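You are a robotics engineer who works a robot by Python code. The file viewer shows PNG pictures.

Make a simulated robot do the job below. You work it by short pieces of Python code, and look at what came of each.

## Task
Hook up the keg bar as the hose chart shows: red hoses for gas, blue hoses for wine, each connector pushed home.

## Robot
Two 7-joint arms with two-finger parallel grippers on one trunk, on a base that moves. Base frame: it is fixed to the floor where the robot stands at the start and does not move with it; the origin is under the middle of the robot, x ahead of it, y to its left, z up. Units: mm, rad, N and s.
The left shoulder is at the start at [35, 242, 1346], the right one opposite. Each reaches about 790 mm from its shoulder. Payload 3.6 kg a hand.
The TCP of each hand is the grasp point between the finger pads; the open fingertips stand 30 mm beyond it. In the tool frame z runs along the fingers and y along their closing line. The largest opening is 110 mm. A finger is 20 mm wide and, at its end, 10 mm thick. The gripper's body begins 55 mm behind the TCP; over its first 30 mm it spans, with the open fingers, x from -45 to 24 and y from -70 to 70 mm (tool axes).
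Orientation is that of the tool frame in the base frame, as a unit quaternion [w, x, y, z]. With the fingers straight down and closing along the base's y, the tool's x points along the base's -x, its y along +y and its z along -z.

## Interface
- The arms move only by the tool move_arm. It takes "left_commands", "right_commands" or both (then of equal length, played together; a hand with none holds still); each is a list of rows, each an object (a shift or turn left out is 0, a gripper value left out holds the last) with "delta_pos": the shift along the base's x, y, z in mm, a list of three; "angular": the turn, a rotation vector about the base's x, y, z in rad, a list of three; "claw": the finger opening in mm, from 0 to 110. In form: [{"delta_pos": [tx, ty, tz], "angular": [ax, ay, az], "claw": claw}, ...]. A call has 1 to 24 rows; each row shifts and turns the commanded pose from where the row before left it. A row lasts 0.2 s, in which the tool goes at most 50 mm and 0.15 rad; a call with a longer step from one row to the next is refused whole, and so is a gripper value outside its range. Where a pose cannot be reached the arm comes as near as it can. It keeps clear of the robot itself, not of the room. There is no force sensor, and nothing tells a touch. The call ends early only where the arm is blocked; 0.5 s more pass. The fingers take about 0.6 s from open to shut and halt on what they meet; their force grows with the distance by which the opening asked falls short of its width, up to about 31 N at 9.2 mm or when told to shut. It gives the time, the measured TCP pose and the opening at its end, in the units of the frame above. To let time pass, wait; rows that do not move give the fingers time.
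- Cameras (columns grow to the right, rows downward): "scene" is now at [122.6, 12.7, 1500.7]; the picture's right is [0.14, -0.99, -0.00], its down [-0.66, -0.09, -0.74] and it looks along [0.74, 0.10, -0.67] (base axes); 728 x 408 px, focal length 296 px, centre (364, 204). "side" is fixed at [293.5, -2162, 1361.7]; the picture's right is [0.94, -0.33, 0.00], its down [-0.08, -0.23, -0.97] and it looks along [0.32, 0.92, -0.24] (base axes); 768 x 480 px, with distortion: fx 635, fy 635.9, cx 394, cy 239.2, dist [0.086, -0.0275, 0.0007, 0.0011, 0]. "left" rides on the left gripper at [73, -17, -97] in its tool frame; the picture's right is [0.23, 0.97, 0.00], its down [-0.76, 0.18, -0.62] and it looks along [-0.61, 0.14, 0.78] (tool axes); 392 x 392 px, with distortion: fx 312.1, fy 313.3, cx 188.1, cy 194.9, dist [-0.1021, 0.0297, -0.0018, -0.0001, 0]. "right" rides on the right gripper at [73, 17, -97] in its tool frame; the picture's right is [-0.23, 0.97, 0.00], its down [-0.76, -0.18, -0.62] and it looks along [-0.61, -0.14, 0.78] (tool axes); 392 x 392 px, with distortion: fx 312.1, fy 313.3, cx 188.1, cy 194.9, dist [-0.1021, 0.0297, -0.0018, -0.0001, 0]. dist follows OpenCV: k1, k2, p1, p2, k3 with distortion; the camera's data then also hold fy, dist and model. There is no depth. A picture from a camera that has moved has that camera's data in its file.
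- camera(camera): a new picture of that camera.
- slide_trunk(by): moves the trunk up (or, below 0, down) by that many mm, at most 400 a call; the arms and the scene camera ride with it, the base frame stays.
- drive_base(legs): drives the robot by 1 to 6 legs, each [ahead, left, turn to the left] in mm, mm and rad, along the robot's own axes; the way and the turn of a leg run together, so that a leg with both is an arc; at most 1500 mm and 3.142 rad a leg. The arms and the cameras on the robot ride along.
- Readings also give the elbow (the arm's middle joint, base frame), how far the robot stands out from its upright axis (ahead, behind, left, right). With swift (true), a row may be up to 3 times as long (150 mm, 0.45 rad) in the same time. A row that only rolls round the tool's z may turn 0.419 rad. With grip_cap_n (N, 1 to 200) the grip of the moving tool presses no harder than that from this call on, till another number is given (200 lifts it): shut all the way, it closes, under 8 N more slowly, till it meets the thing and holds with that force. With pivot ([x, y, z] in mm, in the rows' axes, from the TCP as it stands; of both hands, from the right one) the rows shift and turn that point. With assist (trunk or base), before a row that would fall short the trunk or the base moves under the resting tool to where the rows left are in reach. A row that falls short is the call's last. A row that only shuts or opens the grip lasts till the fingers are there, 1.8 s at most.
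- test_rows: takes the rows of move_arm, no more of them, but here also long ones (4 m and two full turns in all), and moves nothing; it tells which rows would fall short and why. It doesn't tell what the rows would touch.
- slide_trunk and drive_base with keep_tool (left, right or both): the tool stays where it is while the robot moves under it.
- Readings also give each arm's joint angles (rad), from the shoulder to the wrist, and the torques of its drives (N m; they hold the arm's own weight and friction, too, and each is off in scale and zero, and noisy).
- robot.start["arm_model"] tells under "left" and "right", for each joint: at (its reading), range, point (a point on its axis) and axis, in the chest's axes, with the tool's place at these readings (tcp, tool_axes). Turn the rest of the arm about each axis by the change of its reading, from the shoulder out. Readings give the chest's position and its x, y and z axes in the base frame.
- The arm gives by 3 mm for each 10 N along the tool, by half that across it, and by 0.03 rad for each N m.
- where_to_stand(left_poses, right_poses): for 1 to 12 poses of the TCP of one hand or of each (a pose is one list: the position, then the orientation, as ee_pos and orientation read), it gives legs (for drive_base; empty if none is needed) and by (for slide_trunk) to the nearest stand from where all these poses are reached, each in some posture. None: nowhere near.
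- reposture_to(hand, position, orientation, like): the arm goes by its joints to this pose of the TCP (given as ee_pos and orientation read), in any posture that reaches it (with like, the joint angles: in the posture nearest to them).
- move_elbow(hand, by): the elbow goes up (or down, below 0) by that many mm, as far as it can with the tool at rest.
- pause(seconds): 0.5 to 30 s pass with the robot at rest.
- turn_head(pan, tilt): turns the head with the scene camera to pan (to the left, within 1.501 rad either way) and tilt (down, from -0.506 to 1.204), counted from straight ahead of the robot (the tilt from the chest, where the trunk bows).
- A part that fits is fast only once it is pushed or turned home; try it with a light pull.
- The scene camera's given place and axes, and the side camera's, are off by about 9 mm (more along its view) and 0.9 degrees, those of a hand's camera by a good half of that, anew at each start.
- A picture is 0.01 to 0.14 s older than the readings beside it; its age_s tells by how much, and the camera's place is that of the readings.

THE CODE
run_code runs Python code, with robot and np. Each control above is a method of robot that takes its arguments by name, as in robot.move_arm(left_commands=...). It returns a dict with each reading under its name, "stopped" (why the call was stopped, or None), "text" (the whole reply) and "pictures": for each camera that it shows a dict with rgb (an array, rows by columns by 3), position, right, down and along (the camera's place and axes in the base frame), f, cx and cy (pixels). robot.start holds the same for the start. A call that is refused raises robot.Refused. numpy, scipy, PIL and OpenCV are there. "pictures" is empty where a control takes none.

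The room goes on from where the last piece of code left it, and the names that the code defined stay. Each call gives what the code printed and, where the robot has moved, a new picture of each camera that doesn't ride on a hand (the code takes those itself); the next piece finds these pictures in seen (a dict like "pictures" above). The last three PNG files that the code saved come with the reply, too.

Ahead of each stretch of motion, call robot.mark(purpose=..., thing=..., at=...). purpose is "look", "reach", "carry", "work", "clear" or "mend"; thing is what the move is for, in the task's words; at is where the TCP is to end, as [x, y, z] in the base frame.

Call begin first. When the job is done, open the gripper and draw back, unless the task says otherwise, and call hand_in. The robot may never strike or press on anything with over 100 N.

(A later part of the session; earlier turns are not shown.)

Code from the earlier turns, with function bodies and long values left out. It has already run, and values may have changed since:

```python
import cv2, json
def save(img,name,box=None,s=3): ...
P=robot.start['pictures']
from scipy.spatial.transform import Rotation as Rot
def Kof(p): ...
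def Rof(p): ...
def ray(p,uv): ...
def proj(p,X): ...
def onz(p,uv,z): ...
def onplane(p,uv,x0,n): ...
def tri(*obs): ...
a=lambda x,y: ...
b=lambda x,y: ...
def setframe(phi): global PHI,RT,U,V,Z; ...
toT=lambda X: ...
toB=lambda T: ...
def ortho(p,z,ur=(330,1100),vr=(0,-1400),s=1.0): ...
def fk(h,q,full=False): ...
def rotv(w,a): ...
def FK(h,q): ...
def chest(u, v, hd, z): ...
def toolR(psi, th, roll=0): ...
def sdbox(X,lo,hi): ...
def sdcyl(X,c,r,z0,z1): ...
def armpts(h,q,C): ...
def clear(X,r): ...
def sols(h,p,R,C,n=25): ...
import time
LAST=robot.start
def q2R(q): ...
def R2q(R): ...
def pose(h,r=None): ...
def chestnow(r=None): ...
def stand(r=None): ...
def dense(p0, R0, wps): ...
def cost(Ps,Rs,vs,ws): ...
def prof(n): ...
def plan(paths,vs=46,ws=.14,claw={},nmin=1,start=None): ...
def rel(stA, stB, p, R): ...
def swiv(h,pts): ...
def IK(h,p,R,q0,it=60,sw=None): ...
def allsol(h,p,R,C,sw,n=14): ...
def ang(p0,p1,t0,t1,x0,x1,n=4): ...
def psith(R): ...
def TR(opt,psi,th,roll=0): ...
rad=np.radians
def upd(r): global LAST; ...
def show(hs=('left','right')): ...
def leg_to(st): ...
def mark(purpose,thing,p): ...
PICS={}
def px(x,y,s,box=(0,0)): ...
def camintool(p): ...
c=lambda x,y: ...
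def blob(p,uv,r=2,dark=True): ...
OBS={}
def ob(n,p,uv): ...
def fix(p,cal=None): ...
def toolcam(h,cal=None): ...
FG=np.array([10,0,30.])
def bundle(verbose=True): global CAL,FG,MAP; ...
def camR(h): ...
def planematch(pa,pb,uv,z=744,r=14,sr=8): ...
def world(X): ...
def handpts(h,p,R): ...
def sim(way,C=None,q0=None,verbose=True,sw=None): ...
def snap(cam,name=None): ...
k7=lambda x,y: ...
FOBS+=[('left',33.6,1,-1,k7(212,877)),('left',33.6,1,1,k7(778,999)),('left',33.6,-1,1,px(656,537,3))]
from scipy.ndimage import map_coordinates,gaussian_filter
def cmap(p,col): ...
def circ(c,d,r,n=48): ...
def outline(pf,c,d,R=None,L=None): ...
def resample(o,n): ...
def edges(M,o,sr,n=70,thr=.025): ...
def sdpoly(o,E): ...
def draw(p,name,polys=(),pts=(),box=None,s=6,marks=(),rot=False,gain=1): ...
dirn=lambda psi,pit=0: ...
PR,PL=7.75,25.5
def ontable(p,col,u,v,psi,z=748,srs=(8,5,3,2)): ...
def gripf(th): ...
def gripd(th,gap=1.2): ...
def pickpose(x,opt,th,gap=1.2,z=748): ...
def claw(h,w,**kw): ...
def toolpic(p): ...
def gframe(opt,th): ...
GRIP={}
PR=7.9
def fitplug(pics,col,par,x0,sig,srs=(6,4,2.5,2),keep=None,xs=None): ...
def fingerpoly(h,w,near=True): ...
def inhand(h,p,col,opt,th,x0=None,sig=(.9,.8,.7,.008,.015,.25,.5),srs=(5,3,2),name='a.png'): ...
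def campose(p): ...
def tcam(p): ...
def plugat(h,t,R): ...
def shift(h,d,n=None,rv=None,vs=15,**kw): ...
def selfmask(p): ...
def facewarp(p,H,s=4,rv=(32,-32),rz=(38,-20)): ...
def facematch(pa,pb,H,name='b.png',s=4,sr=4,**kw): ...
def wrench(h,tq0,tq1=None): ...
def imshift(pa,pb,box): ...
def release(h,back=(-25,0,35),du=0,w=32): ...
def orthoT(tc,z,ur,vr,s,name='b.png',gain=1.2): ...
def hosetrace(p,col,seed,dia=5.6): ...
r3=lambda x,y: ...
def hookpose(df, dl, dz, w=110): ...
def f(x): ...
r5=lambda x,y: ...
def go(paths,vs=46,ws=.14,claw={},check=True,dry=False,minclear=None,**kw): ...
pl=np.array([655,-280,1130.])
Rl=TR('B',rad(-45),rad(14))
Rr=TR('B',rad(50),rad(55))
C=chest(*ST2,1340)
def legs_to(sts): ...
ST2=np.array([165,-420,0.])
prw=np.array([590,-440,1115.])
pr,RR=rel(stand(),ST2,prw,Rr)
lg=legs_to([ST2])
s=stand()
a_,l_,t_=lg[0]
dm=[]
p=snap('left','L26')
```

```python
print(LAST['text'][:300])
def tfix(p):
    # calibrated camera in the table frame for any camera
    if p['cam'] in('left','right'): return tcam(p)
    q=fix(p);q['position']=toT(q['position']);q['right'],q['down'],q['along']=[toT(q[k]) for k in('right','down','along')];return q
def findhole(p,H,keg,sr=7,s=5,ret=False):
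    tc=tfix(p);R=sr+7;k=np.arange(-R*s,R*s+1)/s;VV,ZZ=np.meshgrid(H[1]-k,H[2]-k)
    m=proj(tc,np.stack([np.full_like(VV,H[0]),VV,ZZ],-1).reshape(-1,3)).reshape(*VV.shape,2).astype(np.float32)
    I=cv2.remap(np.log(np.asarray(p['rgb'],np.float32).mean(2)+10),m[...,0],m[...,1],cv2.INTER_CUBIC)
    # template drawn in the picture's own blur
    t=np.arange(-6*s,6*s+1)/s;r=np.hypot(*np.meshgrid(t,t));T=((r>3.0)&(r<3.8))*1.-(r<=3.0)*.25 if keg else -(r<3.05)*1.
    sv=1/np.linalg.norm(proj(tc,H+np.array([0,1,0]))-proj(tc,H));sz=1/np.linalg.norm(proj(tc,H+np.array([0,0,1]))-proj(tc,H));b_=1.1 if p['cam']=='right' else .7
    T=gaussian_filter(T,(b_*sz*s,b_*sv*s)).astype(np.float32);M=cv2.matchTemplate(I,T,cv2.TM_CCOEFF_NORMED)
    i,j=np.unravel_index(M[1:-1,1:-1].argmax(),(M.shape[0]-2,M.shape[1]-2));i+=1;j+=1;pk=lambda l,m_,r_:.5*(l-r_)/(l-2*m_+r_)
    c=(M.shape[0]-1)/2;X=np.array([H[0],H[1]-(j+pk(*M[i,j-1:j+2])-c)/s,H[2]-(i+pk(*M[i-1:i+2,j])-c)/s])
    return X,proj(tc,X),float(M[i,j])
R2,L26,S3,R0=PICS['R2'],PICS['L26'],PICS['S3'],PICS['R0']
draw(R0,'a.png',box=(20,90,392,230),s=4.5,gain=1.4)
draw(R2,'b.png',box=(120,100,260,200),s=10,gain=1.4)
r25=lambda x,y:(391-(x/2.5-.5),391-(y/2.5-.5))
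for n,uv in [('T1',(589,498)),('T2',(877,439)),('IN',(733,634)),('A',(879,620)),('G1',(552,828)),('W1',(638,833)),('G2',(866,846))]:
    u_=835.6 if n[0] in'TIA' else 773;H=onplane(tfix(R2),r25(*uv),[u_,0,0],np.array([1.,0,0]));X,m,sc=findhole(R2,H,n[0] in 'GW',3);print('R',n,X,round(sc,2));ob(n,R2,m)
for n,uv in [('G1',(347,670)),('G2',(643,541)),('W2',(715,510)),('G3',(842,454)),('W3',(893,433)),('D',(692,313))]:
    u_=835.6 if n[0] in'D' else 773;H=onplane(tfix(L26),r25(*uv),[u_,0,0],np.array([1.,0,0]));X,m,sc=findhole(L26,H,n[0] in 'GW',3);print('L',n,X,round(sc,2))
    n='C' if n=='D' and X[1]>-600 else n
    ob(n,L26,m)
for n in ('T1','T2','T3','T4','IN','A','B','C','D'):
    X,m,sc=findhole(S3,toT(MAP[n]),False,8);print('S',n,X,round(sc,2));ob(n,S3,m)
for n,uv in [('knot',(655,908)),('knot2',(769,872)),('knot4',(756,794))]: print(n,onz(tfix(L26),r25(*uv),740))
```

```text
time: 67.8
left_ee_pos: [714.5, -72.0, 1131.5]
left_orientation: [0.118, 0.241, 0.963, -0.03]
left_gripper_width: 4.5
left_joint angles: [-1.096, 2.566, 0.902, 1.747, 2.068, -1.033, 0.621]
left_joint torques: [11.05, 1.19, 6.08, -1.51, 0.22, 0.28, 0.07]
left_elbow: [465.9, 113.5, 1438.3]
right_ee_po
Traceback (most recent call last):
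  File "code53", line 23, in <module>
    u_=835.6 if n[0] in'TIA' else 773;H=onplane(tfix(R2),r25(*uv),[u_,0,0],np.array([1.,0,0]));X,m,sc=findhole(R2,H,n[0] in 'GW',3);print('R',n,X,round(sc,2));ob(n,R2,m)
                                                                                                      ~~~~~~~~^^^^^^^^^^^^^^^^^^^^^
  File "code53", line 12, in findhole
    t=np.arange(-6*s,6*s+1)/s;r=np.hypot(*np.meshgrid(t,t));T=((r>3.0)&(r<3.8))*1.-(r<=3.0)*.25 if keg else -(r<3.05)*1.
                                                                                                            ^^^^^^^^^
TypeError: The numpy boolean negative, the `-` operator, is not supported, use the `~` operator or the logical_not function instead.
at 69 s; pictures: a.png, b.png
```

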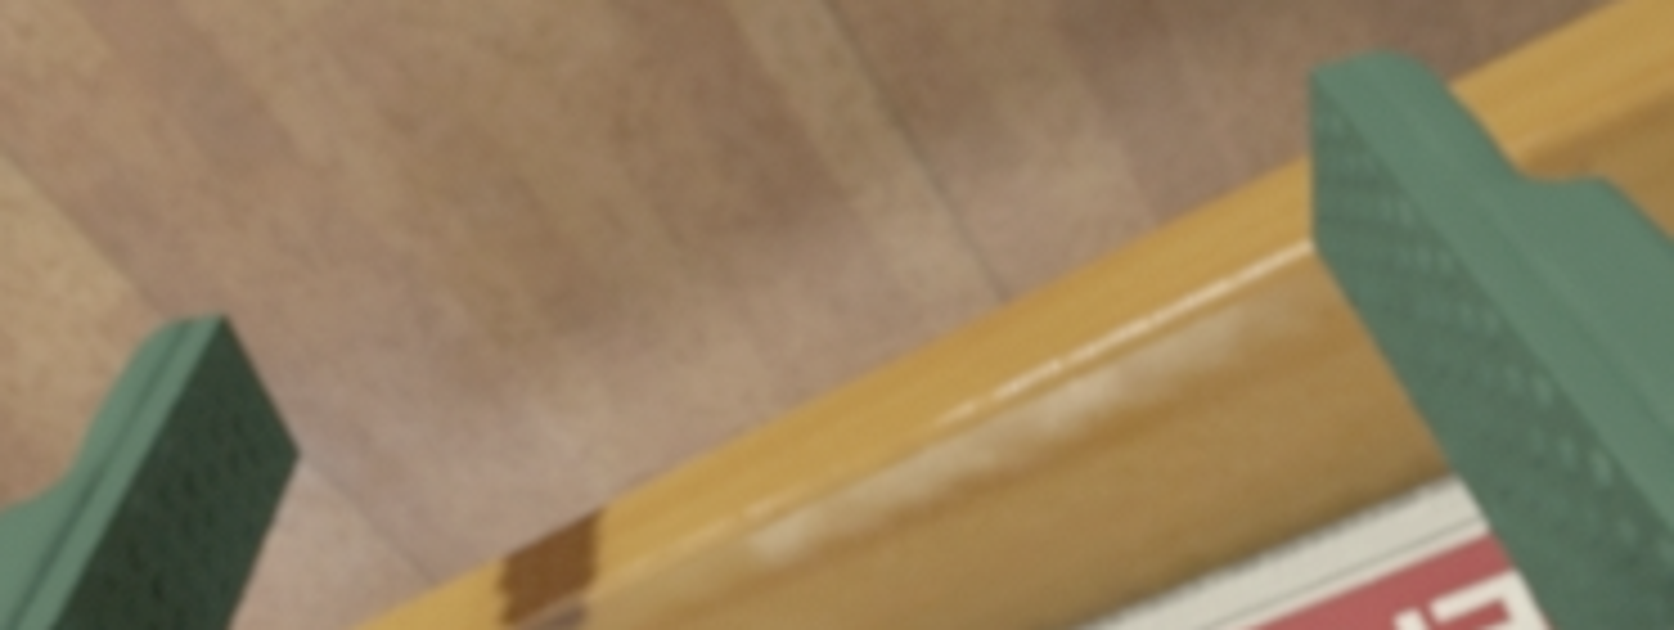

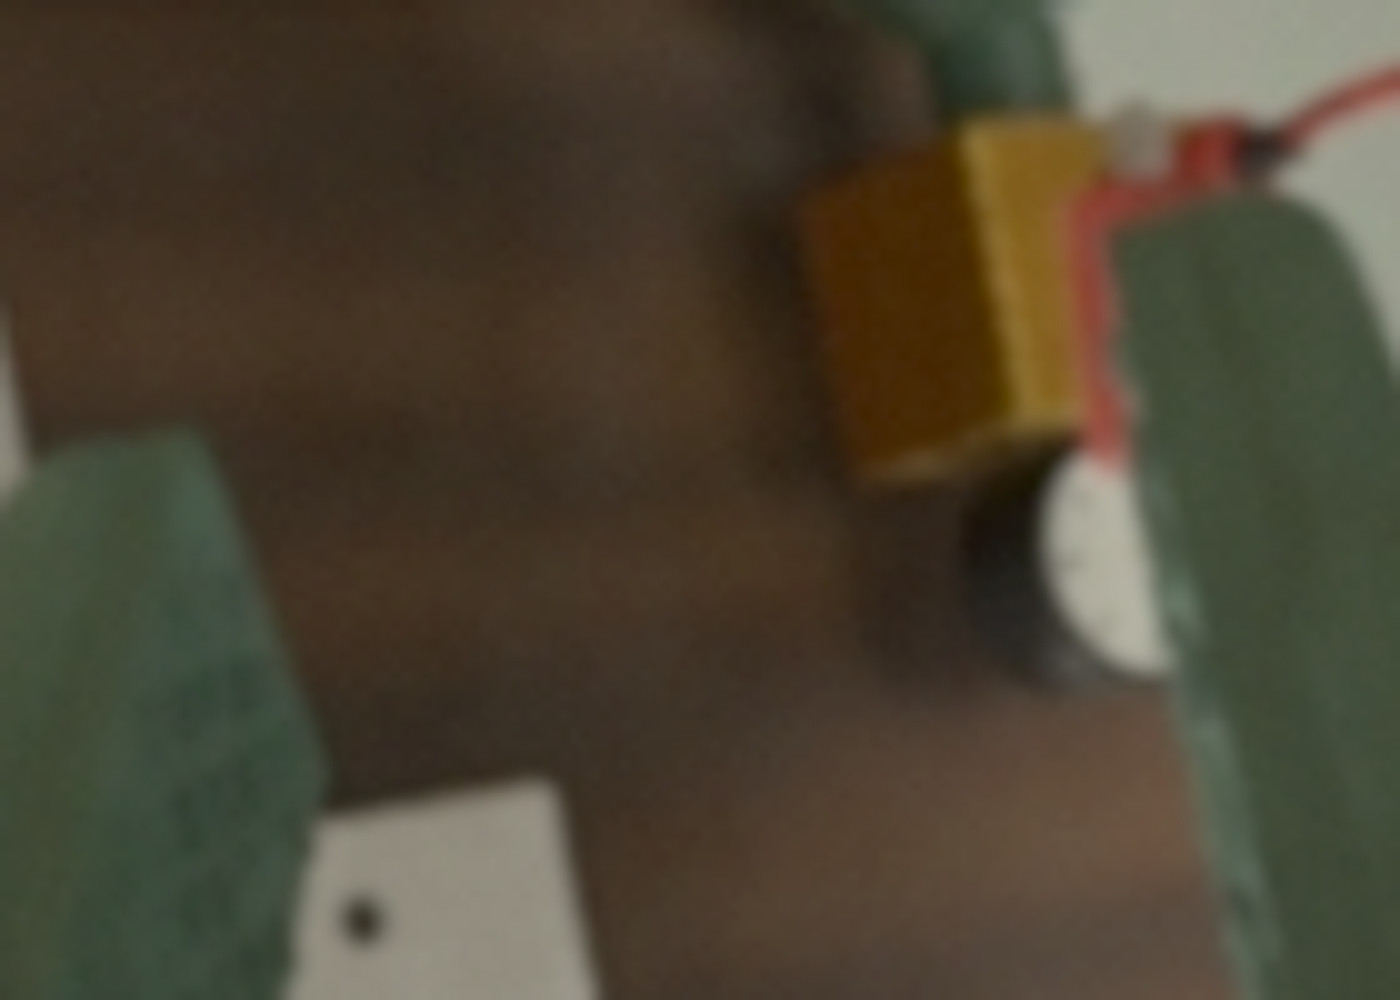

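```python
def findhole(p,H,keg,sr=7,s=5):
    H=np.array(H,float);tc=tfix(p);R=sr+6;k=np.arange(-R*s,R*s+1)/s;VV,ZZ=np.meshgrid(H[1]-k,H[2]-k)
    m=proj(tc,np.stack([np.full_like(VV,H[0]),VV,ZZ],-1).reshape(-1,3)).reshape(*VV.shape,2).astype(np.float32)
    I=cv2.remap(np.log(np.asarray(p['rgb'],np.float32).mean(2)+10),m[...,0],m[...,1],cv2.INTER_CUBIC)
    t=np.arange(-6*s,6*s+1)/s;r=np.hypot(*np.meshgrid(t,t));T=((r>3.0)&(r<3.8))*1.-(r<=3.0)*.25 if keg else (r<3.05)*-1.
    sv=1/np.linalg.norm(proj(tc,H+np.array([0,1,0]))-proj(tc,H));sz=1/np.linalg.norm(proj(tc,H+np.array([0,0,1]))-proj(tc,H));b_=1.1 if p['cam']=='right' else .7
    T=gaussian_filter(T,(b_*sz*s,b_*sv*s)).astype(np.float32);M=cv2.matchTemplate(I,T,cv2.TM_CCOEFF_NORMED)
    i,j=np.unravel_index(M[1:-1,1:-1].argmax(),(M.shape[0]-2,M.shape[1]-2));i+=1;j+=1;pk=lambda l,m_,r_:.5*(l-r_)/(l-2*m_+r_)
    c=(M.shape[0]-1)/2;X=np.array([H[0],H[1]-(j+pk(*M[i,j-1:j+2])-c)/s,H[2]-(i+pk(*M[i-1:i+2,j])-c)/s])
    return X,proj(tc,X),float(M[i,j])
EX=np.array([1.,0,0])
for n,uv in [('T1',(589,498)),('T2',(877,439)),('IN',(733,634)),('A',(879,620)),('G1',(552,828)),('W1',(638,833)),('G2',(866,846))]:
    u_=835.6 if n[0] in'TIA' else 773;H=onplane(tfix(R2),r25(*uv),[u_,0,0],EX);X,m,sc=findhole(R2,H,n[0] in 'GW',3);print('R',n,X,round(sc,2));ob(n,R2,m)
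for n,uv in [('G1',(347,670)),('G2',(643,541)),('W2',(715,510)),('G3',(842,454)),('W3',(893,433)),('D',(692,313))]:
    u_=835.6 if n[0] in'D' else 773;H=onplane(tfix(L26),r25(*uv),[u_,0,0],EX);X,m,sc=findhole(L26,H,n[0] in 'GW',3);print('L',n,X,round(sc,2))
    n='C' if n=='D' and X[1]>-600 else n
    ob(n,L26,m)
for n in ('T1','T2','T3','T4','IN','A','B','C','D'):
    X,m,sc=findhole(S3,toT(MAP[n]),False,8);print('S',n,X,round(sc,2));ob(n,S3,m)
for uv in [(655,908),(769,872),(756,794)]: print(onz(tfix(L26),r25(*uv),740))
ob('G1',PICS['L15'],px(801,533,3));ob('G2',PICS['L15'],px(646,805,3))
for n,uv in [('knot2',(655,908)),('knot3',(769,872)),('knot4',(756,794))]: ob(n,L26,r25(*uv))
for n,uv in [('knot2',(490,412)),('knot4',(493,557)),('knot',(570,215))]: ob(n,PICS['L15'],px(*uv,3))
k45=lambda x,y:px(x,y,4.5,(20,90));k10=lambda x,y:px(x,y,10,(120,100))
FOBS+=[('right',110.1,1,-1,k45(225,314)),('right',110.1,-1,-1,k45(301,453)),('right',110.1,1,1,k45(1309,72)),('right',110.1,-1,1,k45(1314,247)),
 ('right',39.5,1,-1,k10(203,423)),('right',39.5,-1,-1,k10(333,778)),('right',39.5,1,1,k10(1106,230))]
t0=time.time();bundle();print(time.time()-t0)
print([np.round(proj(toolcam(h),[sx*FG[0],sy*(w/2+FG[1]),FG[2]])-uv,1).tolist() for h,w,sx,sy,uv in FOBS])
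```

```text
R T1 [ 835.6 -316.6 1119. ] 0.99
R T2 [ 835.6 -467.9 1119.4] 0.99
R IN [ 835.6 -382.8 1038.8] 0.99
R A [ 835.6 -453.2 1039.3] 0.99
R G1 [ 773.  -296.1  961.8] 0.54
R W1 [ 773.  -343.9  962.3] 0.79
R G2 [ 773.  -445.7  962.8] 0.93
L G1 [ 773.  -294.6  959.4] 0.52
L G2 [ 773.  -442.6  960.3] 0.73
L W2 [ 773.  -490.3  960.6] 0.69
L G3 [ 773.  -590.   961.3] 0.57
L W3 [ 773.  -637.4  961.4] 0.59
L D [ 835.6 -514.1 1034.5] 0.98
S T1 [ 835.3 -318.2 1115.2] 0.97
S T2 [ 835.4 -468.4 1115. ] 0.97
S T3 [ 835.  -618.5 1115.5] 0.98
S T4 [ 834.9 -768.7 1115.2] 0.97
S IN [ 835.3 -383.  1035.2] 0.97
S A [ 834.9 -453.1 1035.4] 0.96
S B [ 835.3 -513.1 1035.2] 0.93
S C [ 835.7 -573.3 1035.1] 0.94
S D [ 835.2 -633.6 1035.1] 0.95
[ 692.8 -432.   740. ]
[ 671.6 -506.3  740. ]
[ 714.1 -538.3  740. ]
rms 2.722413216398941 FG [ 9.7  0.9 30. ]
scene [  6.9  -0.5 -16.7] [0.6, -0.43, -0.03]
side [ 4.   2.4 -2.2] [0.22, 0.26, -0.39]
left [-0.4 -1.7  8.6] [0.33, 0.56, -0.17]
right [-0.1  0.4  2.2] [0.5, -0.14, 0.48]
T1 [ 835.4 -317.5 1114.5] [0.3, 0.3, 0.6, 0.8, 0.1]
T2 [ 835.9 -467.5 1114.7] [0.4, 0.3, 0.5, 0.9, 0.1]
T3 [ 836.7 -617.6 1114.3] [0.3, 0.1, 0.4, 0.1]
T4 [ 836.9 -767.5 1114.2] [0.3, 0.1, 0.4, 0.1]
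IN [ 835.9 -382.5 1034.4] [0.2, 0.2, 0.5, 0.7, 0.1]
A [ 835.9 -452.6 1034.7] [0.3, 0.3, 0.4, 0.8, 0.2]
B [ 836.5 -512.6 1034.1] [0.3, 0.0, 0.5, 0.2]
C [ 842.6 -572.6 1028.7] [1.4, 1.9, 1.8, 25.7, 0.6]
D [ 836.7 -632.4 1034.4] [0.2, 0.1, 0.3, 0.1]
CYL [ 808.  -173.2 1032.3] [0.6, 1.7, 0.6, 0.8]
G1 [ 773.9 -295.   958. ] [0.3, 1.4, 0.8, 1.2, 1.2]
W1 [ 773.5 -342.6  958.5] [0.5, 1.6, 0.5]
G2 [ 773.7 -444.7  958.8] [0.3, 0.8, 0.8, 1.0]
W2 [ 770.7 -490.   962.3] [0.5, 0.5]
G3 [ 771.7 -591.9  961.7] [0.3, 0.6]
W3 [ 771.5 -639.3  961.9] [0.5, 0.5]
G4 [ 775.  -744.6  957.3] [0.5, 0.1, 0.3]
chartTL [ 587.6 -173.  1002.7] [0.5, 0.1, 1.7, 1.0]
chartTR [ 583.3 -590.6 1002.9] [0.5, 0.4, 0.4]
chartBL [ 438.2 -171.8  742.2] [0.2, 0.1]
footL [ 617.4 -171.1  745.7] [0.2, 0.7, 0.9]
foot [ 613.2 -592.3  742.2] [0.3, 1.2, 0.2]
knot2 [ 690.9 -433.3  739.8] [1.1, 0.6, 0.0, 0.8, 0.4, 0.9]
knot3 [ 670.2 -507.6  739.9] [0.9, 0.3, 0.2, 0.8, 0.3]
knot4 [ 713.5 -539.5  739.9] [1.2, 0.2, 0.1, 1.4, 0.6, 0.5]
spot [ 628.6 -286.7  738.4] [1.0, 0.5]
knotL [ 592.5 -149.4  744.7] [0.2, 0.6]
kB [  551.  -1144.5   739. ] [0.4, 0.2]
pinN [ 645.9 -362.5  749.6] [1.3, 0.4, 1.6]
pinF [ 689.1 -361.3  750. ] [1.1, 0.4, 1.5]
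kA [  429.  -1014.    738.3] [0.3, 0.1]
knot [ 707.6 -316.   741.4] [1.5, 0.5, 2.0, 0.4]
spot2 [ 727.9 -243.3  734.4] [1.1, 0.5]
14.99507212638855
[[-0.1, -0.1], [-0.2, 0.2], [-0.8, 0.1], [0.3, -0.2], [0.3, -0.1], [0.4, 0.1], [-0.2, -0.2], [0.1, -0.5], [0.4, 0.4], [0.6, -0.2], [-0.1, 0.2], [-0.1, 0.7], [-0.2, -0.4], [-0.5, 0.0]]
at 69 s; pictures: none, as the robot has not moved
```

```python
o=[x for x in OBS['C'] if x[0] is L26][0];OBS['C']=[x for x in OBS['C'] if x[0] is not L26];OBS['B'].append(o)
bundle()
print([np.round(proj(toolcam(h),[sx*FG[0],sy*(w/2+FG[1]),FG[2]])-uv,1).tolist() for h,w,sx,sy,uv in FOBS])
c3=lambda x,y:px(x,y,3,(200,30))
X,e=tri((tfix(S3),c3(385,590)),(tfix(R2),k10(1145,320)),(tfix(L26),r25(555,640)));print(X,e)
print(tri((tfix(S3),c3(387,607)),(tfix(R2),k10(1135,140))))
draw(S3,'a.png',box=(305,195,350,245),s=16,gain=1.3);
```

```text
rms 0.4200349621684473 FG [ 9.7  0.9 29.9]
scene [  6.    0.9 -18.5] [0.68, -0.31, 0.05]
side [-1.9  3.2 -0.9] [0.28, 0.39, -0.52]
left [-0.8 -1.4  8.5] [0.45, 0.7, -0.17]
right [-0.2  0.4  2. ] [0.45, -0.11, 0.48]
T1 [ 834.1 -317.8 1115.2] [0.1, 0.1, 0.2, 0.5, 0.2]
T2 [ 834.1 -467.8 1115.4] [0.1, 0.1, 0.1, 0.6, 0.1]
T3 [ 834.  -617.8 1115.7] [0.1, 0.1, 0.1, 0.1]
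T4 [ 833.8 -767.6 1115.8] [0.1, 0.1, 0.1, 0.1]
IN [ 834.3 -382.9 1035.3] [0.1, 0.1, 0.2, 0.5, 0.1]
A [ 834.  -452.9 1035.6] [0.1, 0.2, 0.2, 0.6, 0.1]
B [ 834.1 -512.9 1035.5] [0.1, 0.0, 0.1, 0.1, 1.0]
C [ 834.7 -573.  1035.4] [0.0, 0.0, 0.1, 0.1]
D [ 834.1 -632.7 1035.8] [0.0, 0.1, 0.1, 0.1]
CYL [ 808.2 -173.3 1032.2] [0.2, 1.3, 0.5, 0.5]
G1 [ 773.9 -294.4  958.1] [0.1, 1.1, 0.6, 1.4, 1.3]
W1 [ 773.6 -342.3  958.6] [0.4, 1.1, 0.5]
G2 [ 774.2 -444.3  958.5] [0.1, 0.7, 1.1, 0.9]
W2 [ 773.7 -491.9  959.1] [0.0, 0.9]
G3 [ 775.4 -595.5  957.9] [0.2, 0.9]
W3 [ 775.4 -643.7  957.7] [0.1, 0.8]
G4 [ 772.3 -744.7  958.8] [0.7, 0.1, 0.5]
chartTL [ 587.4 -172.8 1003. ] [0.1, 0.3, 1.2, 0.5]
chartTR [ 581.2 -590.5 1003.8] [0.4, 0.4, 0.1]
chartBL [ 437.6 -171.7  742.2] [0.2, 0.1]
footL [ 617.5 -171.1  744.8] [0.3, 0.8, 0.6]
foot [ 613.8 -589.9  742.5] [0.4, 1.0, 0.4]
knot2 [ 691.2 -431.7  740.3] [0.9, 0.6, 0.1, 0.3, 0.2, 1.1]
knot3 [ 670.8 -505.7  740.3] [0.7, 0.3, 0.2, 0.4, 0.7]
knot4 [ 713.9 -537.5  740.2] [1.0, 0.4, 0.0, 1.0, 1.0, 0.4]
spot [ 628.9 -285.2  739.7] [0.8, 0.5]
knotL [ 593.  -149.7  743.2] [0.0, 0.4]
kB [  548.1 -1144.2   740.8] [0.1, 0.1]
pinN [ 646.2 -360.8  750.7] [1.1, 0.5, 0.9]
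pinF [ 689.2 -360.   750.6] [0.8, 0.5, 0.7]
kA [  426.5 -1013.9   739.7] [0.2, 0.0]
knot [ 707.8 -315.1  741.8] [1.1, 0.6, 0.9, 0.6]
spot2 [ 727.7 -241.9  736. ] [0.8, 0.5]
[[-0.1, -0.2], [-0.3, 0.2], [-0.9, 0.2], [0.3, -0.2], [0.3, -0.1], [0.5, 0.2], [-0.2, -0.1], [0.1, -0.5], [0.4, 0.3], [0.6, -0.2], [-0.2, 0.2], [-0.1, 0.7], [-0.3, -0.5], [-0.4, 0.0]]
[ 673.6 -310.5 1072.1] [1.2 1.4 2.5]
(array([ 673. , -310.3, 1056.6]), array([0.9, 0.9]))
at 69 s; pictures: a.png
```

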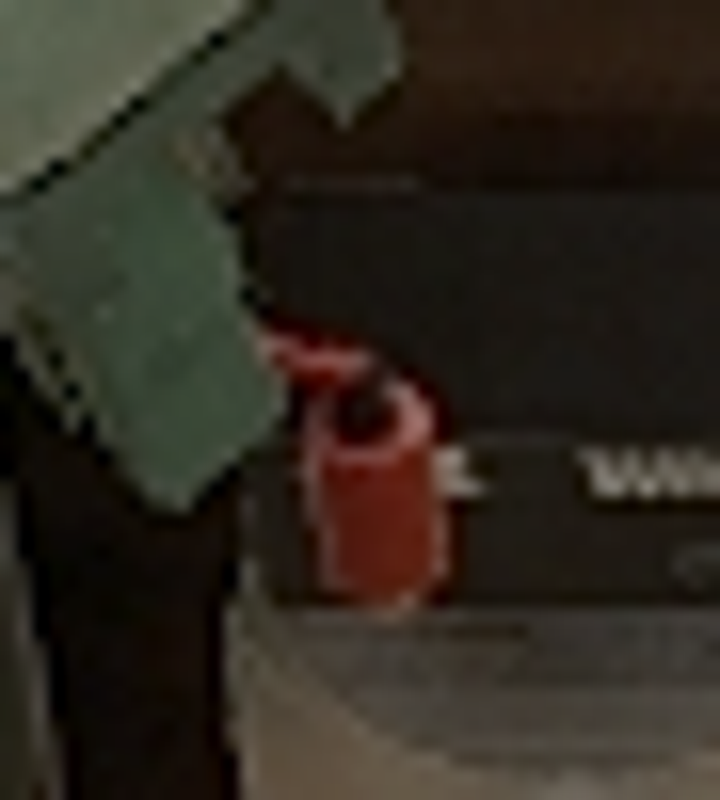

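```python
SOCK={'CYL':np.array([809.7,-174.3,1031.8])}
for i in range(4):
    SOCK['T%d'%(i+1)]=np.array([835.,-317.8-150*i,1115.2]);SOCK['G%d'%(i+1)]=np.array([774.5,-294.2-150*i,958.4]);SOCK['W%d'%(i+1)]=np.array([774.5,-342-150*i,958.4])
for n,v in zip(['IN','A','B','C','D'],[-382.9,-452.9,-512.9,-572.9,-632.9]): SOCK[n]=np.array([835.,v,1035.3])
pc=np.array([673.5,-310.5,1073.]);Rr=TR('B',rad(62),rad(50));thA=rad(40);cA=gframe('A',thA)@np.array([18,0,-18.])
pg=pc-Rr@cA;hv=pg-45*Rr[:,2]+Rr[:,1]*0;print(pg,hv,Rr@gframe('A',thA)[:,0])
mark('reach','free connector of the red hose',hv)
go({'right':[(hv,Rr)]},vs=35);show()
p=snap('right','R3');L27=snap('left','L27');S4=snap('scene','S4')
par=lambda x:(toB(x[:3]),toB(np.array([x[3],x[4],-1])/np.sqrt(1+x[3]**2+x[4]**2)),PR,PL)
x,E,e=fitplug([p],'red',par,[*pc,0,0],np.array([2,2,2,.05,.05]),(8,5,3,2));print(x[:3],np.degrees(x[3:]),e)
draw(p,'a.png',[outline(fix(p),*par(x))],E,(100,40,300,260),5,rot=True,gain=1.3);
draw(S4,'b.png',[outline(fix(S4),*par(x))],box=(280,170,400,270),s=8,gain=1.3);
```

```text
[ 665.  -326.4 1091. ] [ 648.9 -356.8 1119.9] [-0. -0. -1.]
right rows 5 bad [] clear (47, 'gusset', 5) maxdq 0.17 q [1.08, 0.25, -1.16, 1.58, 1.38, -1.09, 0.23] elbow [ 413.5 -716.  1190.3]
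arm-arm 24
right at [ 648.9 -357.3 1119.7] err [ 0.1 -0.4 -0.2] rot err [-0.1  0.   0. ] w 39.5
t 70.8 stand [141.77, -387.212, -0.12] chest [ 158.7 -389.5 1340.1]
left [ 657.3 -286.9 1131.5] yaw of y 134.2 tilt -14.0 w 4.5 q [-1.1, 2.57, 0.9, 1.75, 2.07, -1.03, 0.62] sw 2.12 elbow [ 478.4  -33.1 1438.3] (82, 'gusset')
right [ 648.9 -357.3 1119.7] yaw of y -118.0 tilt -49.9 w 39.5 q [1.11, 0.26, -1.19, 1.58, 1.39, -1.07, 0.24] sw 1.09 elbow [ 416.3 -717.7 1196.9] (49, 'gusset')
[ 679.3 -305.7 1071.7] [-0.8  1. ] 0.6797696911438429
at 71 s; pictures: scene, side, a.png, b.png
```

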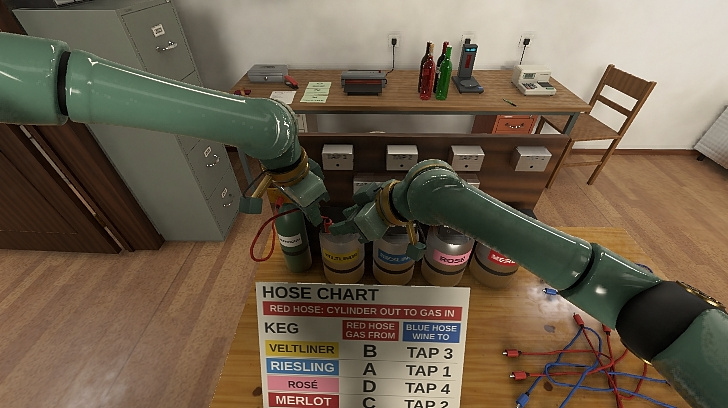

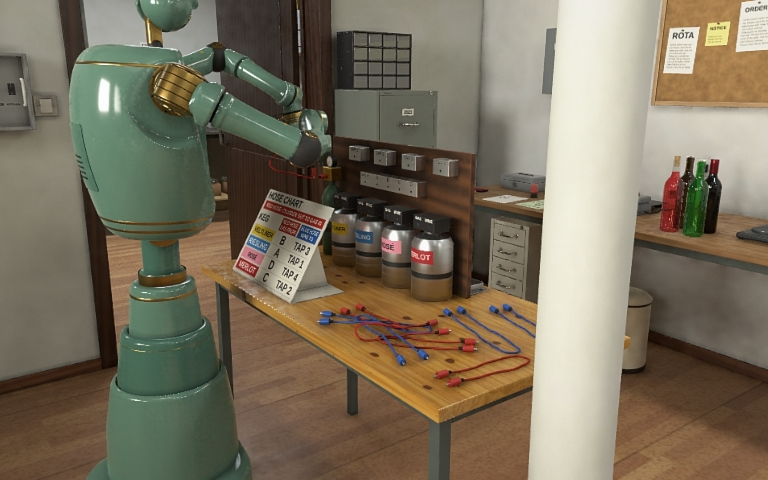

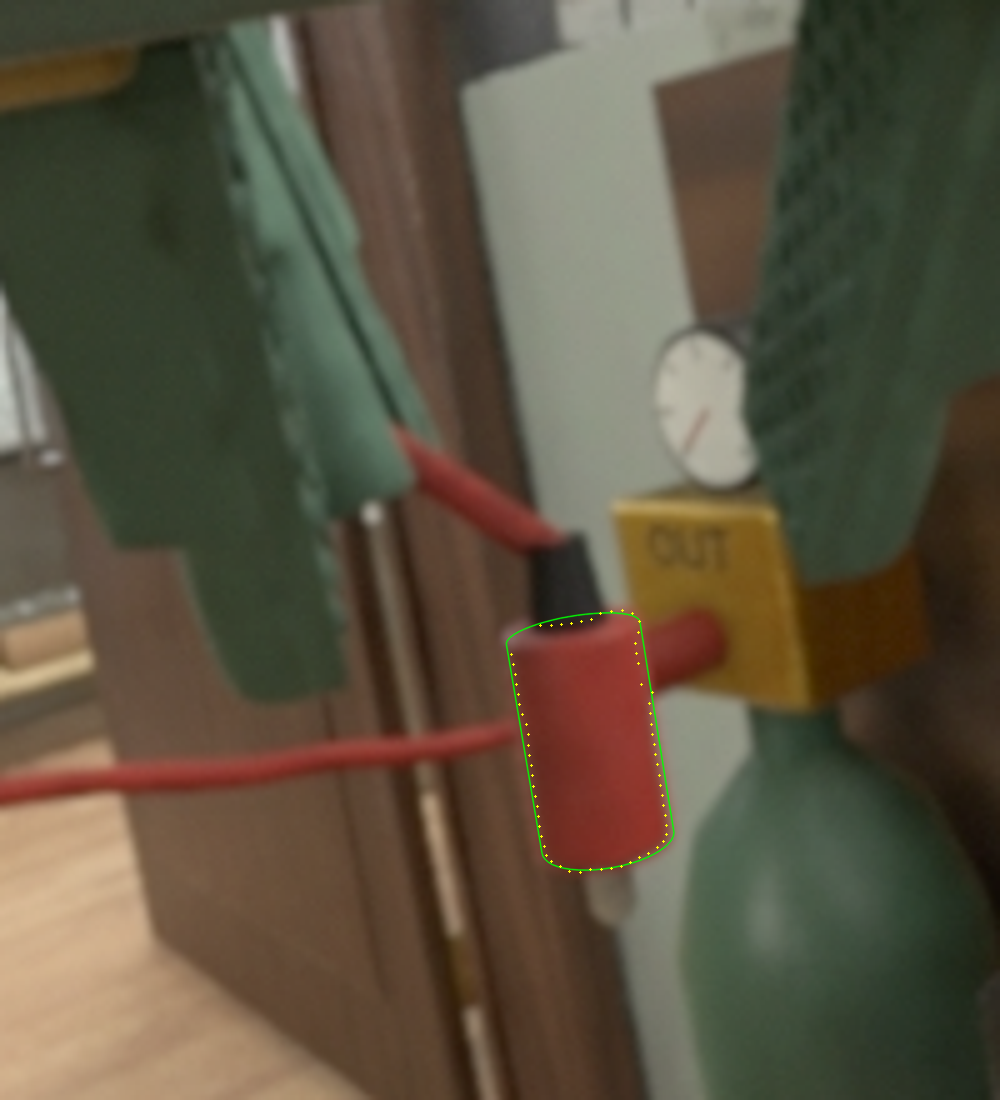

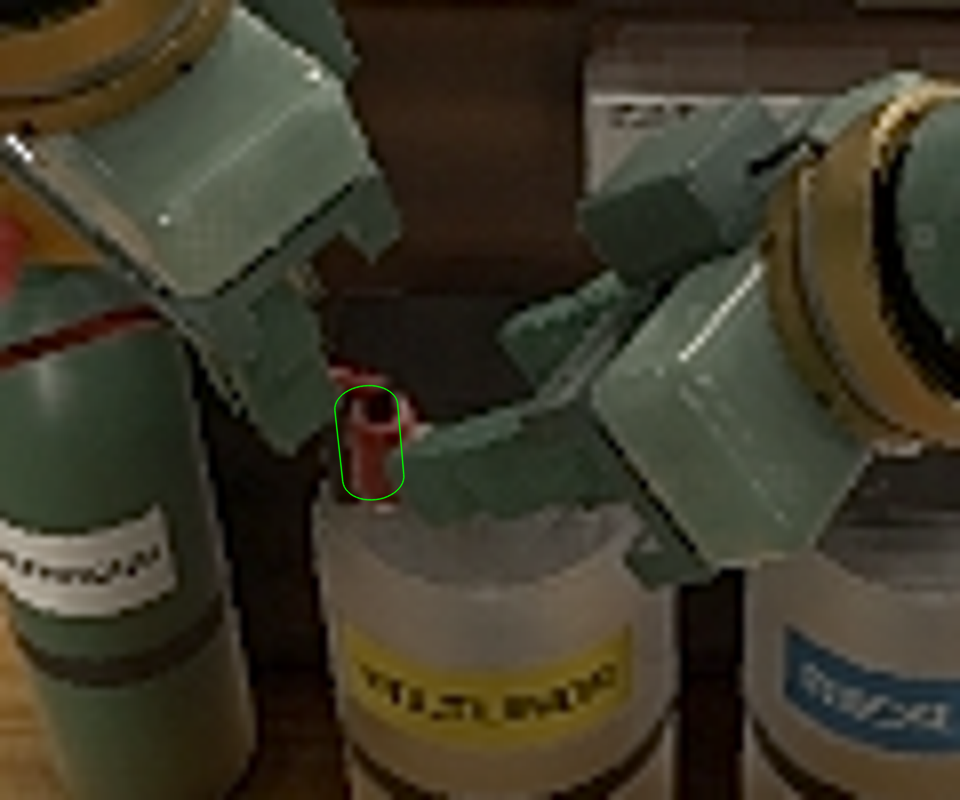

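```python
R3=PICS['R3'];c_=proj(fix(R3),par(x)[0])
X,e=tri((tfix(R3),c_),(tfix(S3),px(373,497,16,(305,195))));print(X,e)
o,v=ray(tfix(L27),r25(553,675));print('left rim ray at',[o+v*(z-o[2])/v[2] for z in(1058,1060,1062)])
X2,e=tri((tfix(R3),(299-(612/5-.5),259-(920/5-.5))),(tfix(R2),k10(1135,112)));print('tip',X2,e)
o,v=ray(tfix(R3),c_);pc=o+v*((X-o)@v);print(pc)
pg=pc-Rr@cA
mark('reach','free connector of the red hose',pg)
go({'right':[(pg,Rr)]},vs=16,claw={'right':34})
p=snap('right','R4');L28=snap('left','L28')
draw(p,'a.png',[outline(tfix(p),pc,-Z)],box=(100,40,300,260),s=5,rot=True,gain=1.3);
draw(L28,'b.png',[outline(tfix(L28),pc,-Z)],box=(60,40,260,260),s=5,rot=True,gain=1.3);
```

```text
[ 676.9 -310.3 1072.3] [0.2 0.2]
left rim ray at [array([ 670.9, -311.2, 1058. ]), array([ 669.7, -310.1, 1060. ]), array([ 668.5, -309.1, 1062. ])]
tip [ 674.4 -309.2 1052.2] [1.8 1.8]
[ 677.1 -310.4 1072.5]
right rows 4 bad [] clear (42, 'gusset', 1) maxdq 0.06 q [1.1, 0.14, -1.24, 1.38, 1.37, -0.96, 0.13] elbow [ 422.  -682.1 1193.8]
arm-arm 20
right at [ 666.7 -325.1 1090. ] err [-1.9  1.1 -0.5] rot err [-0.   0.1  0.1] w 33.8
at 73 s; pictures: scene, side, a.png, b.png
```

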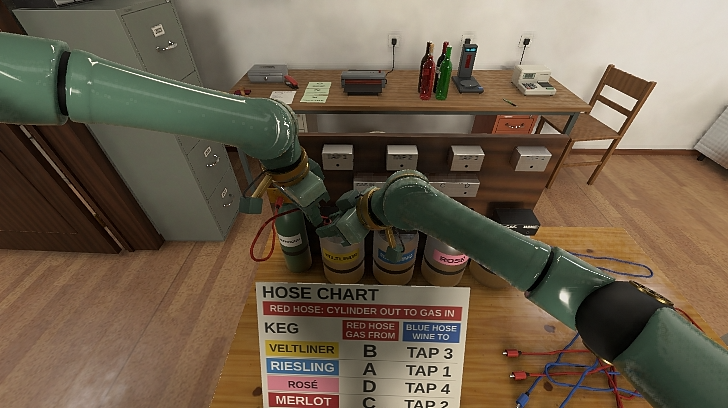

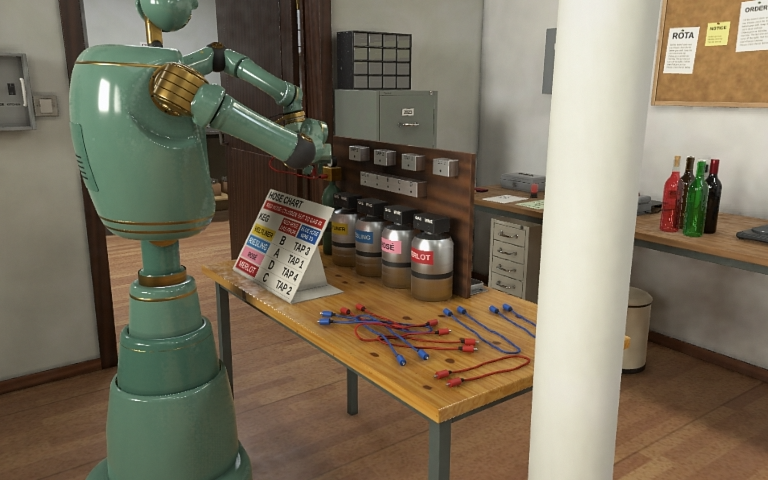

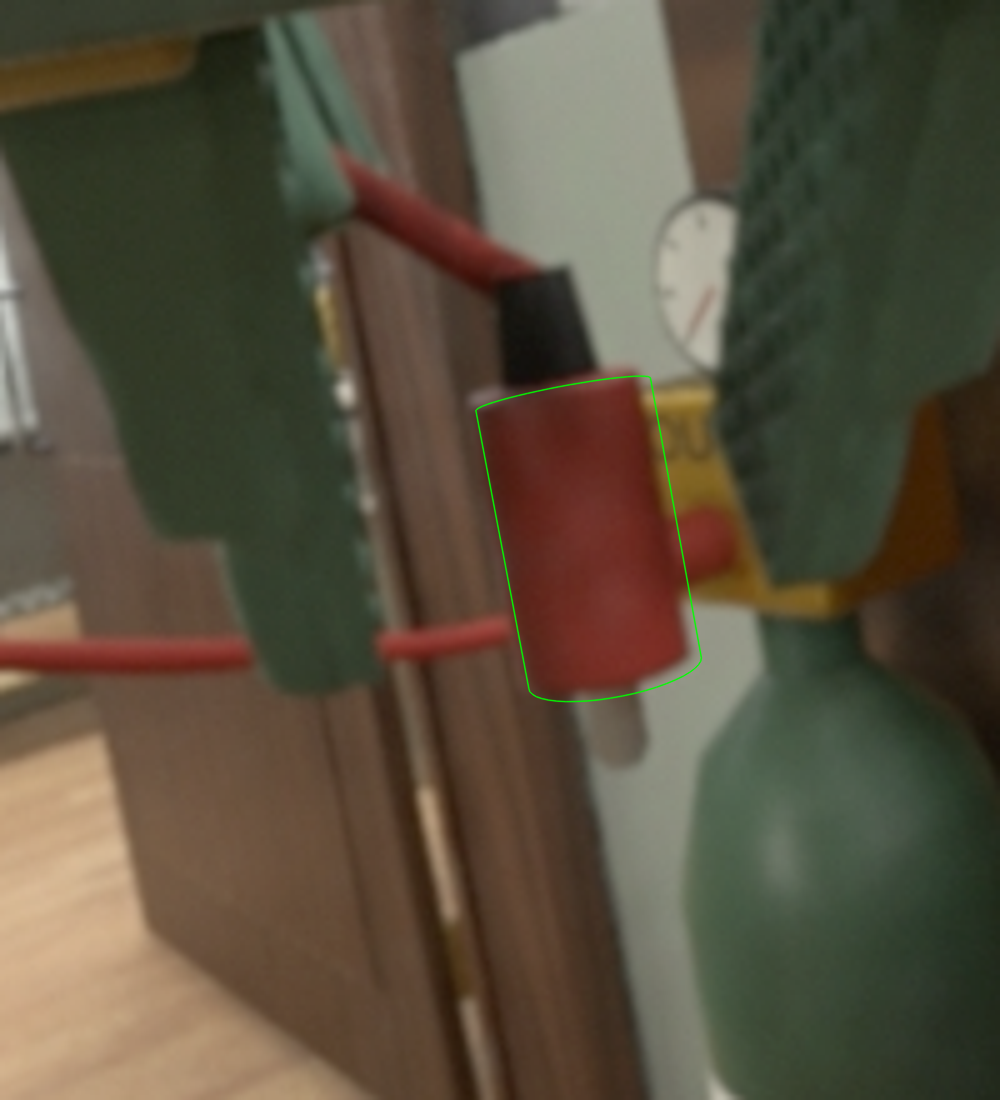

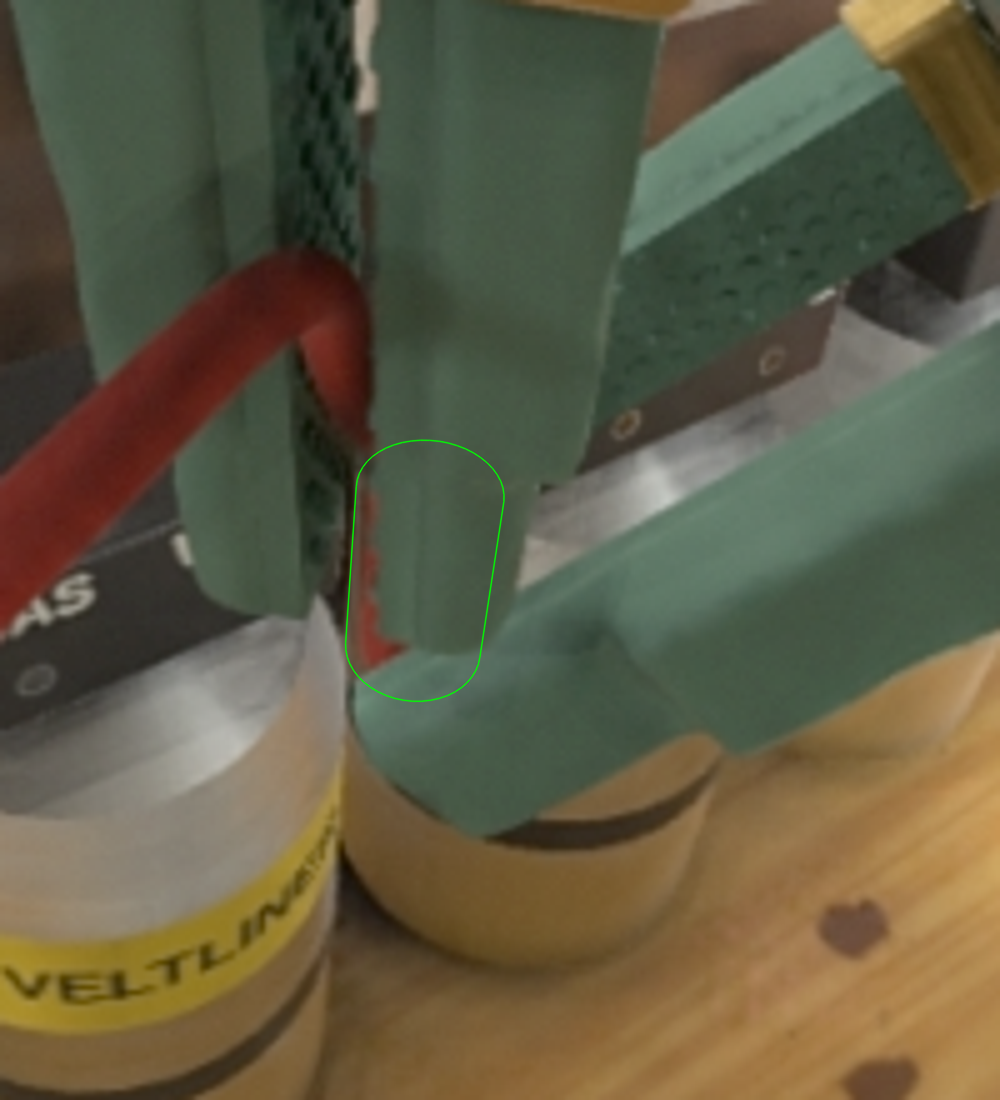

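```python
upd(robot.move_arm(right_commands=[{'delta_pos':[0,0,1.5]},{'claw':0}]));print(LAST['right_gripper_width'],pose('right')[0])
p=snap('right','R5')
inhand('right',p,'red','A',thA,[18,0,-18.5],sig=(2,.8,1.2,.008,.02,.4,.5),name='b.png')
tl=pose('left')[0]
mark('clear','red hose',[600,-170,1190])
claw('left',36)
go({'left':[(tl+[-5,8,45],pose('left')[1]),([600,-170,1190],TR('B',rad(-25),rad(35)))]});show()
p=snap('right','R6')
inhand('right',p,'red','A',thA,[18,0,-18.5],sig=(2,.8,1.2,.008,.02,.4,.5),name='a.png')
```

```text
14.0 [ 667.5 -325.2 1092.3]
right in hand f,l,up [ 19.1   0.5 -19. ] prior [ 18.    0.  -18.5] yaw,pitch [0.  0.3] R,L [ 7.5 25. ] res 0.26 42
left width 36.0
left rows 6 bad [] clear (83, 'gusset', 0) maxdq 0.22 q [-0.5, 2.17, 0.37, 2.31, 1.38, -0.74, 1.25] elbow [ 354.7   85.2 1482. ]
arm-arm 18
left at [ 599.  -170.2 1188.5] err [-1.  -0.2 -1.5] rot err [-0.   0.2 -0.4] w 36.5
t 78.0 stand [141.77, -387.212, -0.12] chest [ 158.6 -389.  1340.3]
left [ 599.  -170.2 1188.5] yaw of y 154.6 tilt -34.9 w 36.5 q [-0.74, 1.96, 0.7, 2.32, 1.47, -1.01, 1.19] sw 1.86 elbow [ 349.9  116.7 1421.5] (105, 'gusset')
right [ 665.9 -325.2 1092.6] yaw of y -118.1 tilt -49.8 w 14.0 q [1.09, 0.14, -1.21, 1.39, 1.35, -1.0, 0.15] sw 1.05 elbow [ 421.5 -677.8 1187.7] (53, 'gusset')
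right in hand f,l,up [ 19.2   0.7 -19.1] prior [ 18.    0.  -18.5] yaw,pitch [0.  0.4] R,L [ 7.4 24.9] res 0.48 45
at 78 s; pictures: scene, side, b.png, a.png
```

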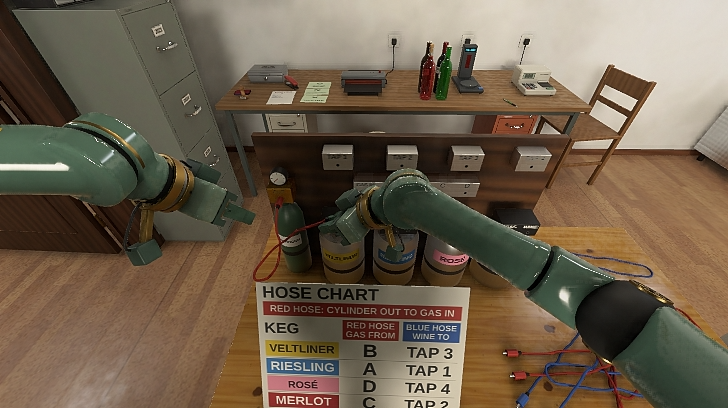

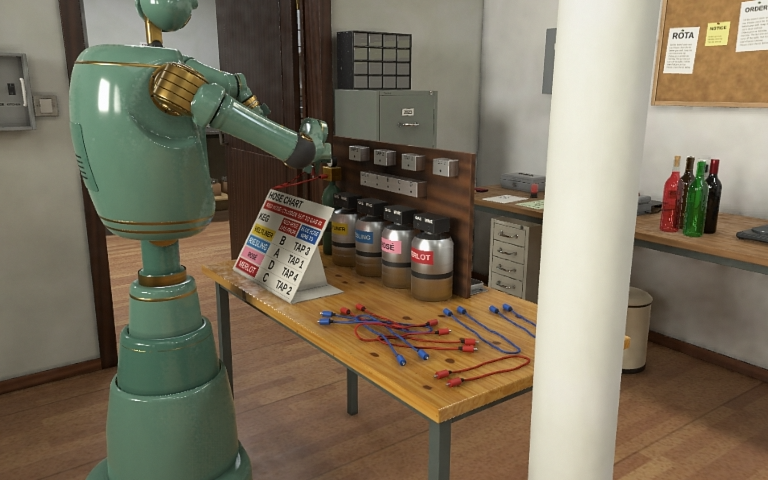

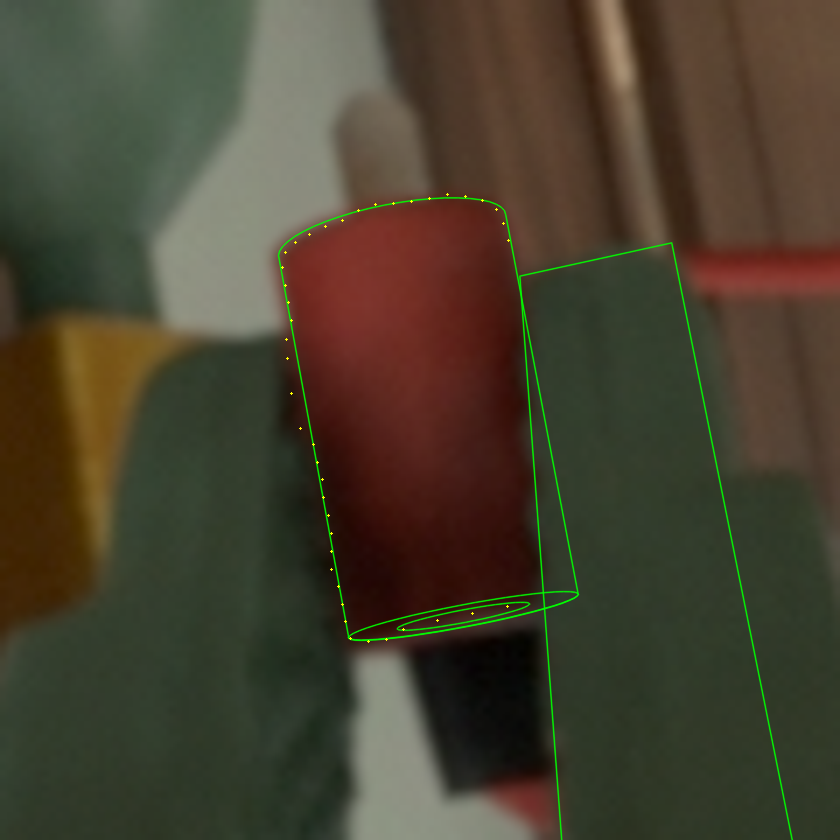

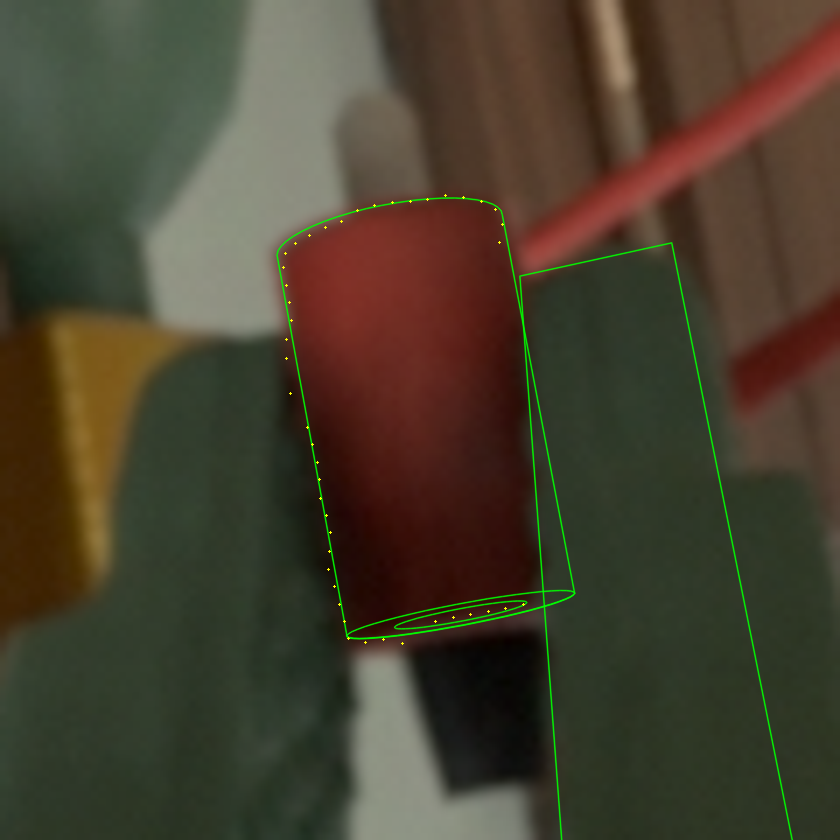

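```python
def insR(h):
    g=GRIP[h];R=TR(g['opt'],0,g['th']);d=R@g['d'];rv=np.cross(d,EX);return Rot.from_rotvec(rv).as_matrix()@R
def standoff(h,n,gap,off=(0,0)):
    R=insR(h);g=GRIP[h];return SOCK[n]+[-gap-PL/2,off[0],off[1]]-R@g['c'],R
so,Rs=standoff('right','IN',34);print(so)
t0_,R0_=pose('right')
mid=TR('B',rad(115),rad(5))
W=[(np.array([690,-375,1085.]),mid),(np.array([735,-385,1065.]),TR('B',rad(160),rad(-27))),(so,Rs)]
mark('carry','red hose to GAS IN',so)
go({'right':W});show()
p=snap('right','R7');L29=snap('left','L29')
X,m,sc=findhole(p,SOCK['IN'],False);print(X,sc)
inhand('right',p,'red','A',thA,[19,0,-19],sig=(2,.8,.8,.008,.02,.4,.5),name=None)
draw(p,'a.png',marks=[m],box=(110,20,290,220),s=5,gain=1.2)
draw(L29,'b.png',s=2.5,rot=True);
```

```text
[ 769.2 -383.6 1054.5]
right rows 20 bad [10, 11, 12] clear (52, 'gusset', 0) maxdq 0.51 q [1.18, -0.19, -1.24, 0.82, 0.8, -1.31, -1.82] elbow [ 434.2 -577.6 1221.1]
arm-arm 117
right at [ 769.9 -383.9 1054.3] err [ 0.8 -0.4 -0.2] rot err [0.1 0.3 0.3] w 13.9
t 82.5 stand [141.77, -387.212, -0.12] chest [ 160.2 -389.8 1339.2]
left [ 598.4 -170.6 1188.2] yaw of y 155.1 tilt -34.8 w 36.5 q [-0.74, 1.96, 0.7, 2.33, 1.46, -1.01, 1.2] sw 1.86 elbow [ 353.5  114.8 1418. ] (105, 'gusset')
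right [ 769.9 -383.9 1054.3] yaw of y 0.3 tilt 39.3 w 13.9 q [1.4, -0.17, -1.72, 0.82, 1.16, -1.14, -1.67] sw 1.62 elbow [ 454.7 -582.5 1267.8] (61, 'gusset')
[ 835.  -384.  1037.2] 0.9407559037208557
right in hand f,l,up [ 18.6   0.2 -18.7] prior [ 19.   0. -19.] yaw,pitch [0.3 0. ] R,L [ 8. 26.] res 0.52 42
at 82 s; pictures: scene, side, a.png, b.png
```

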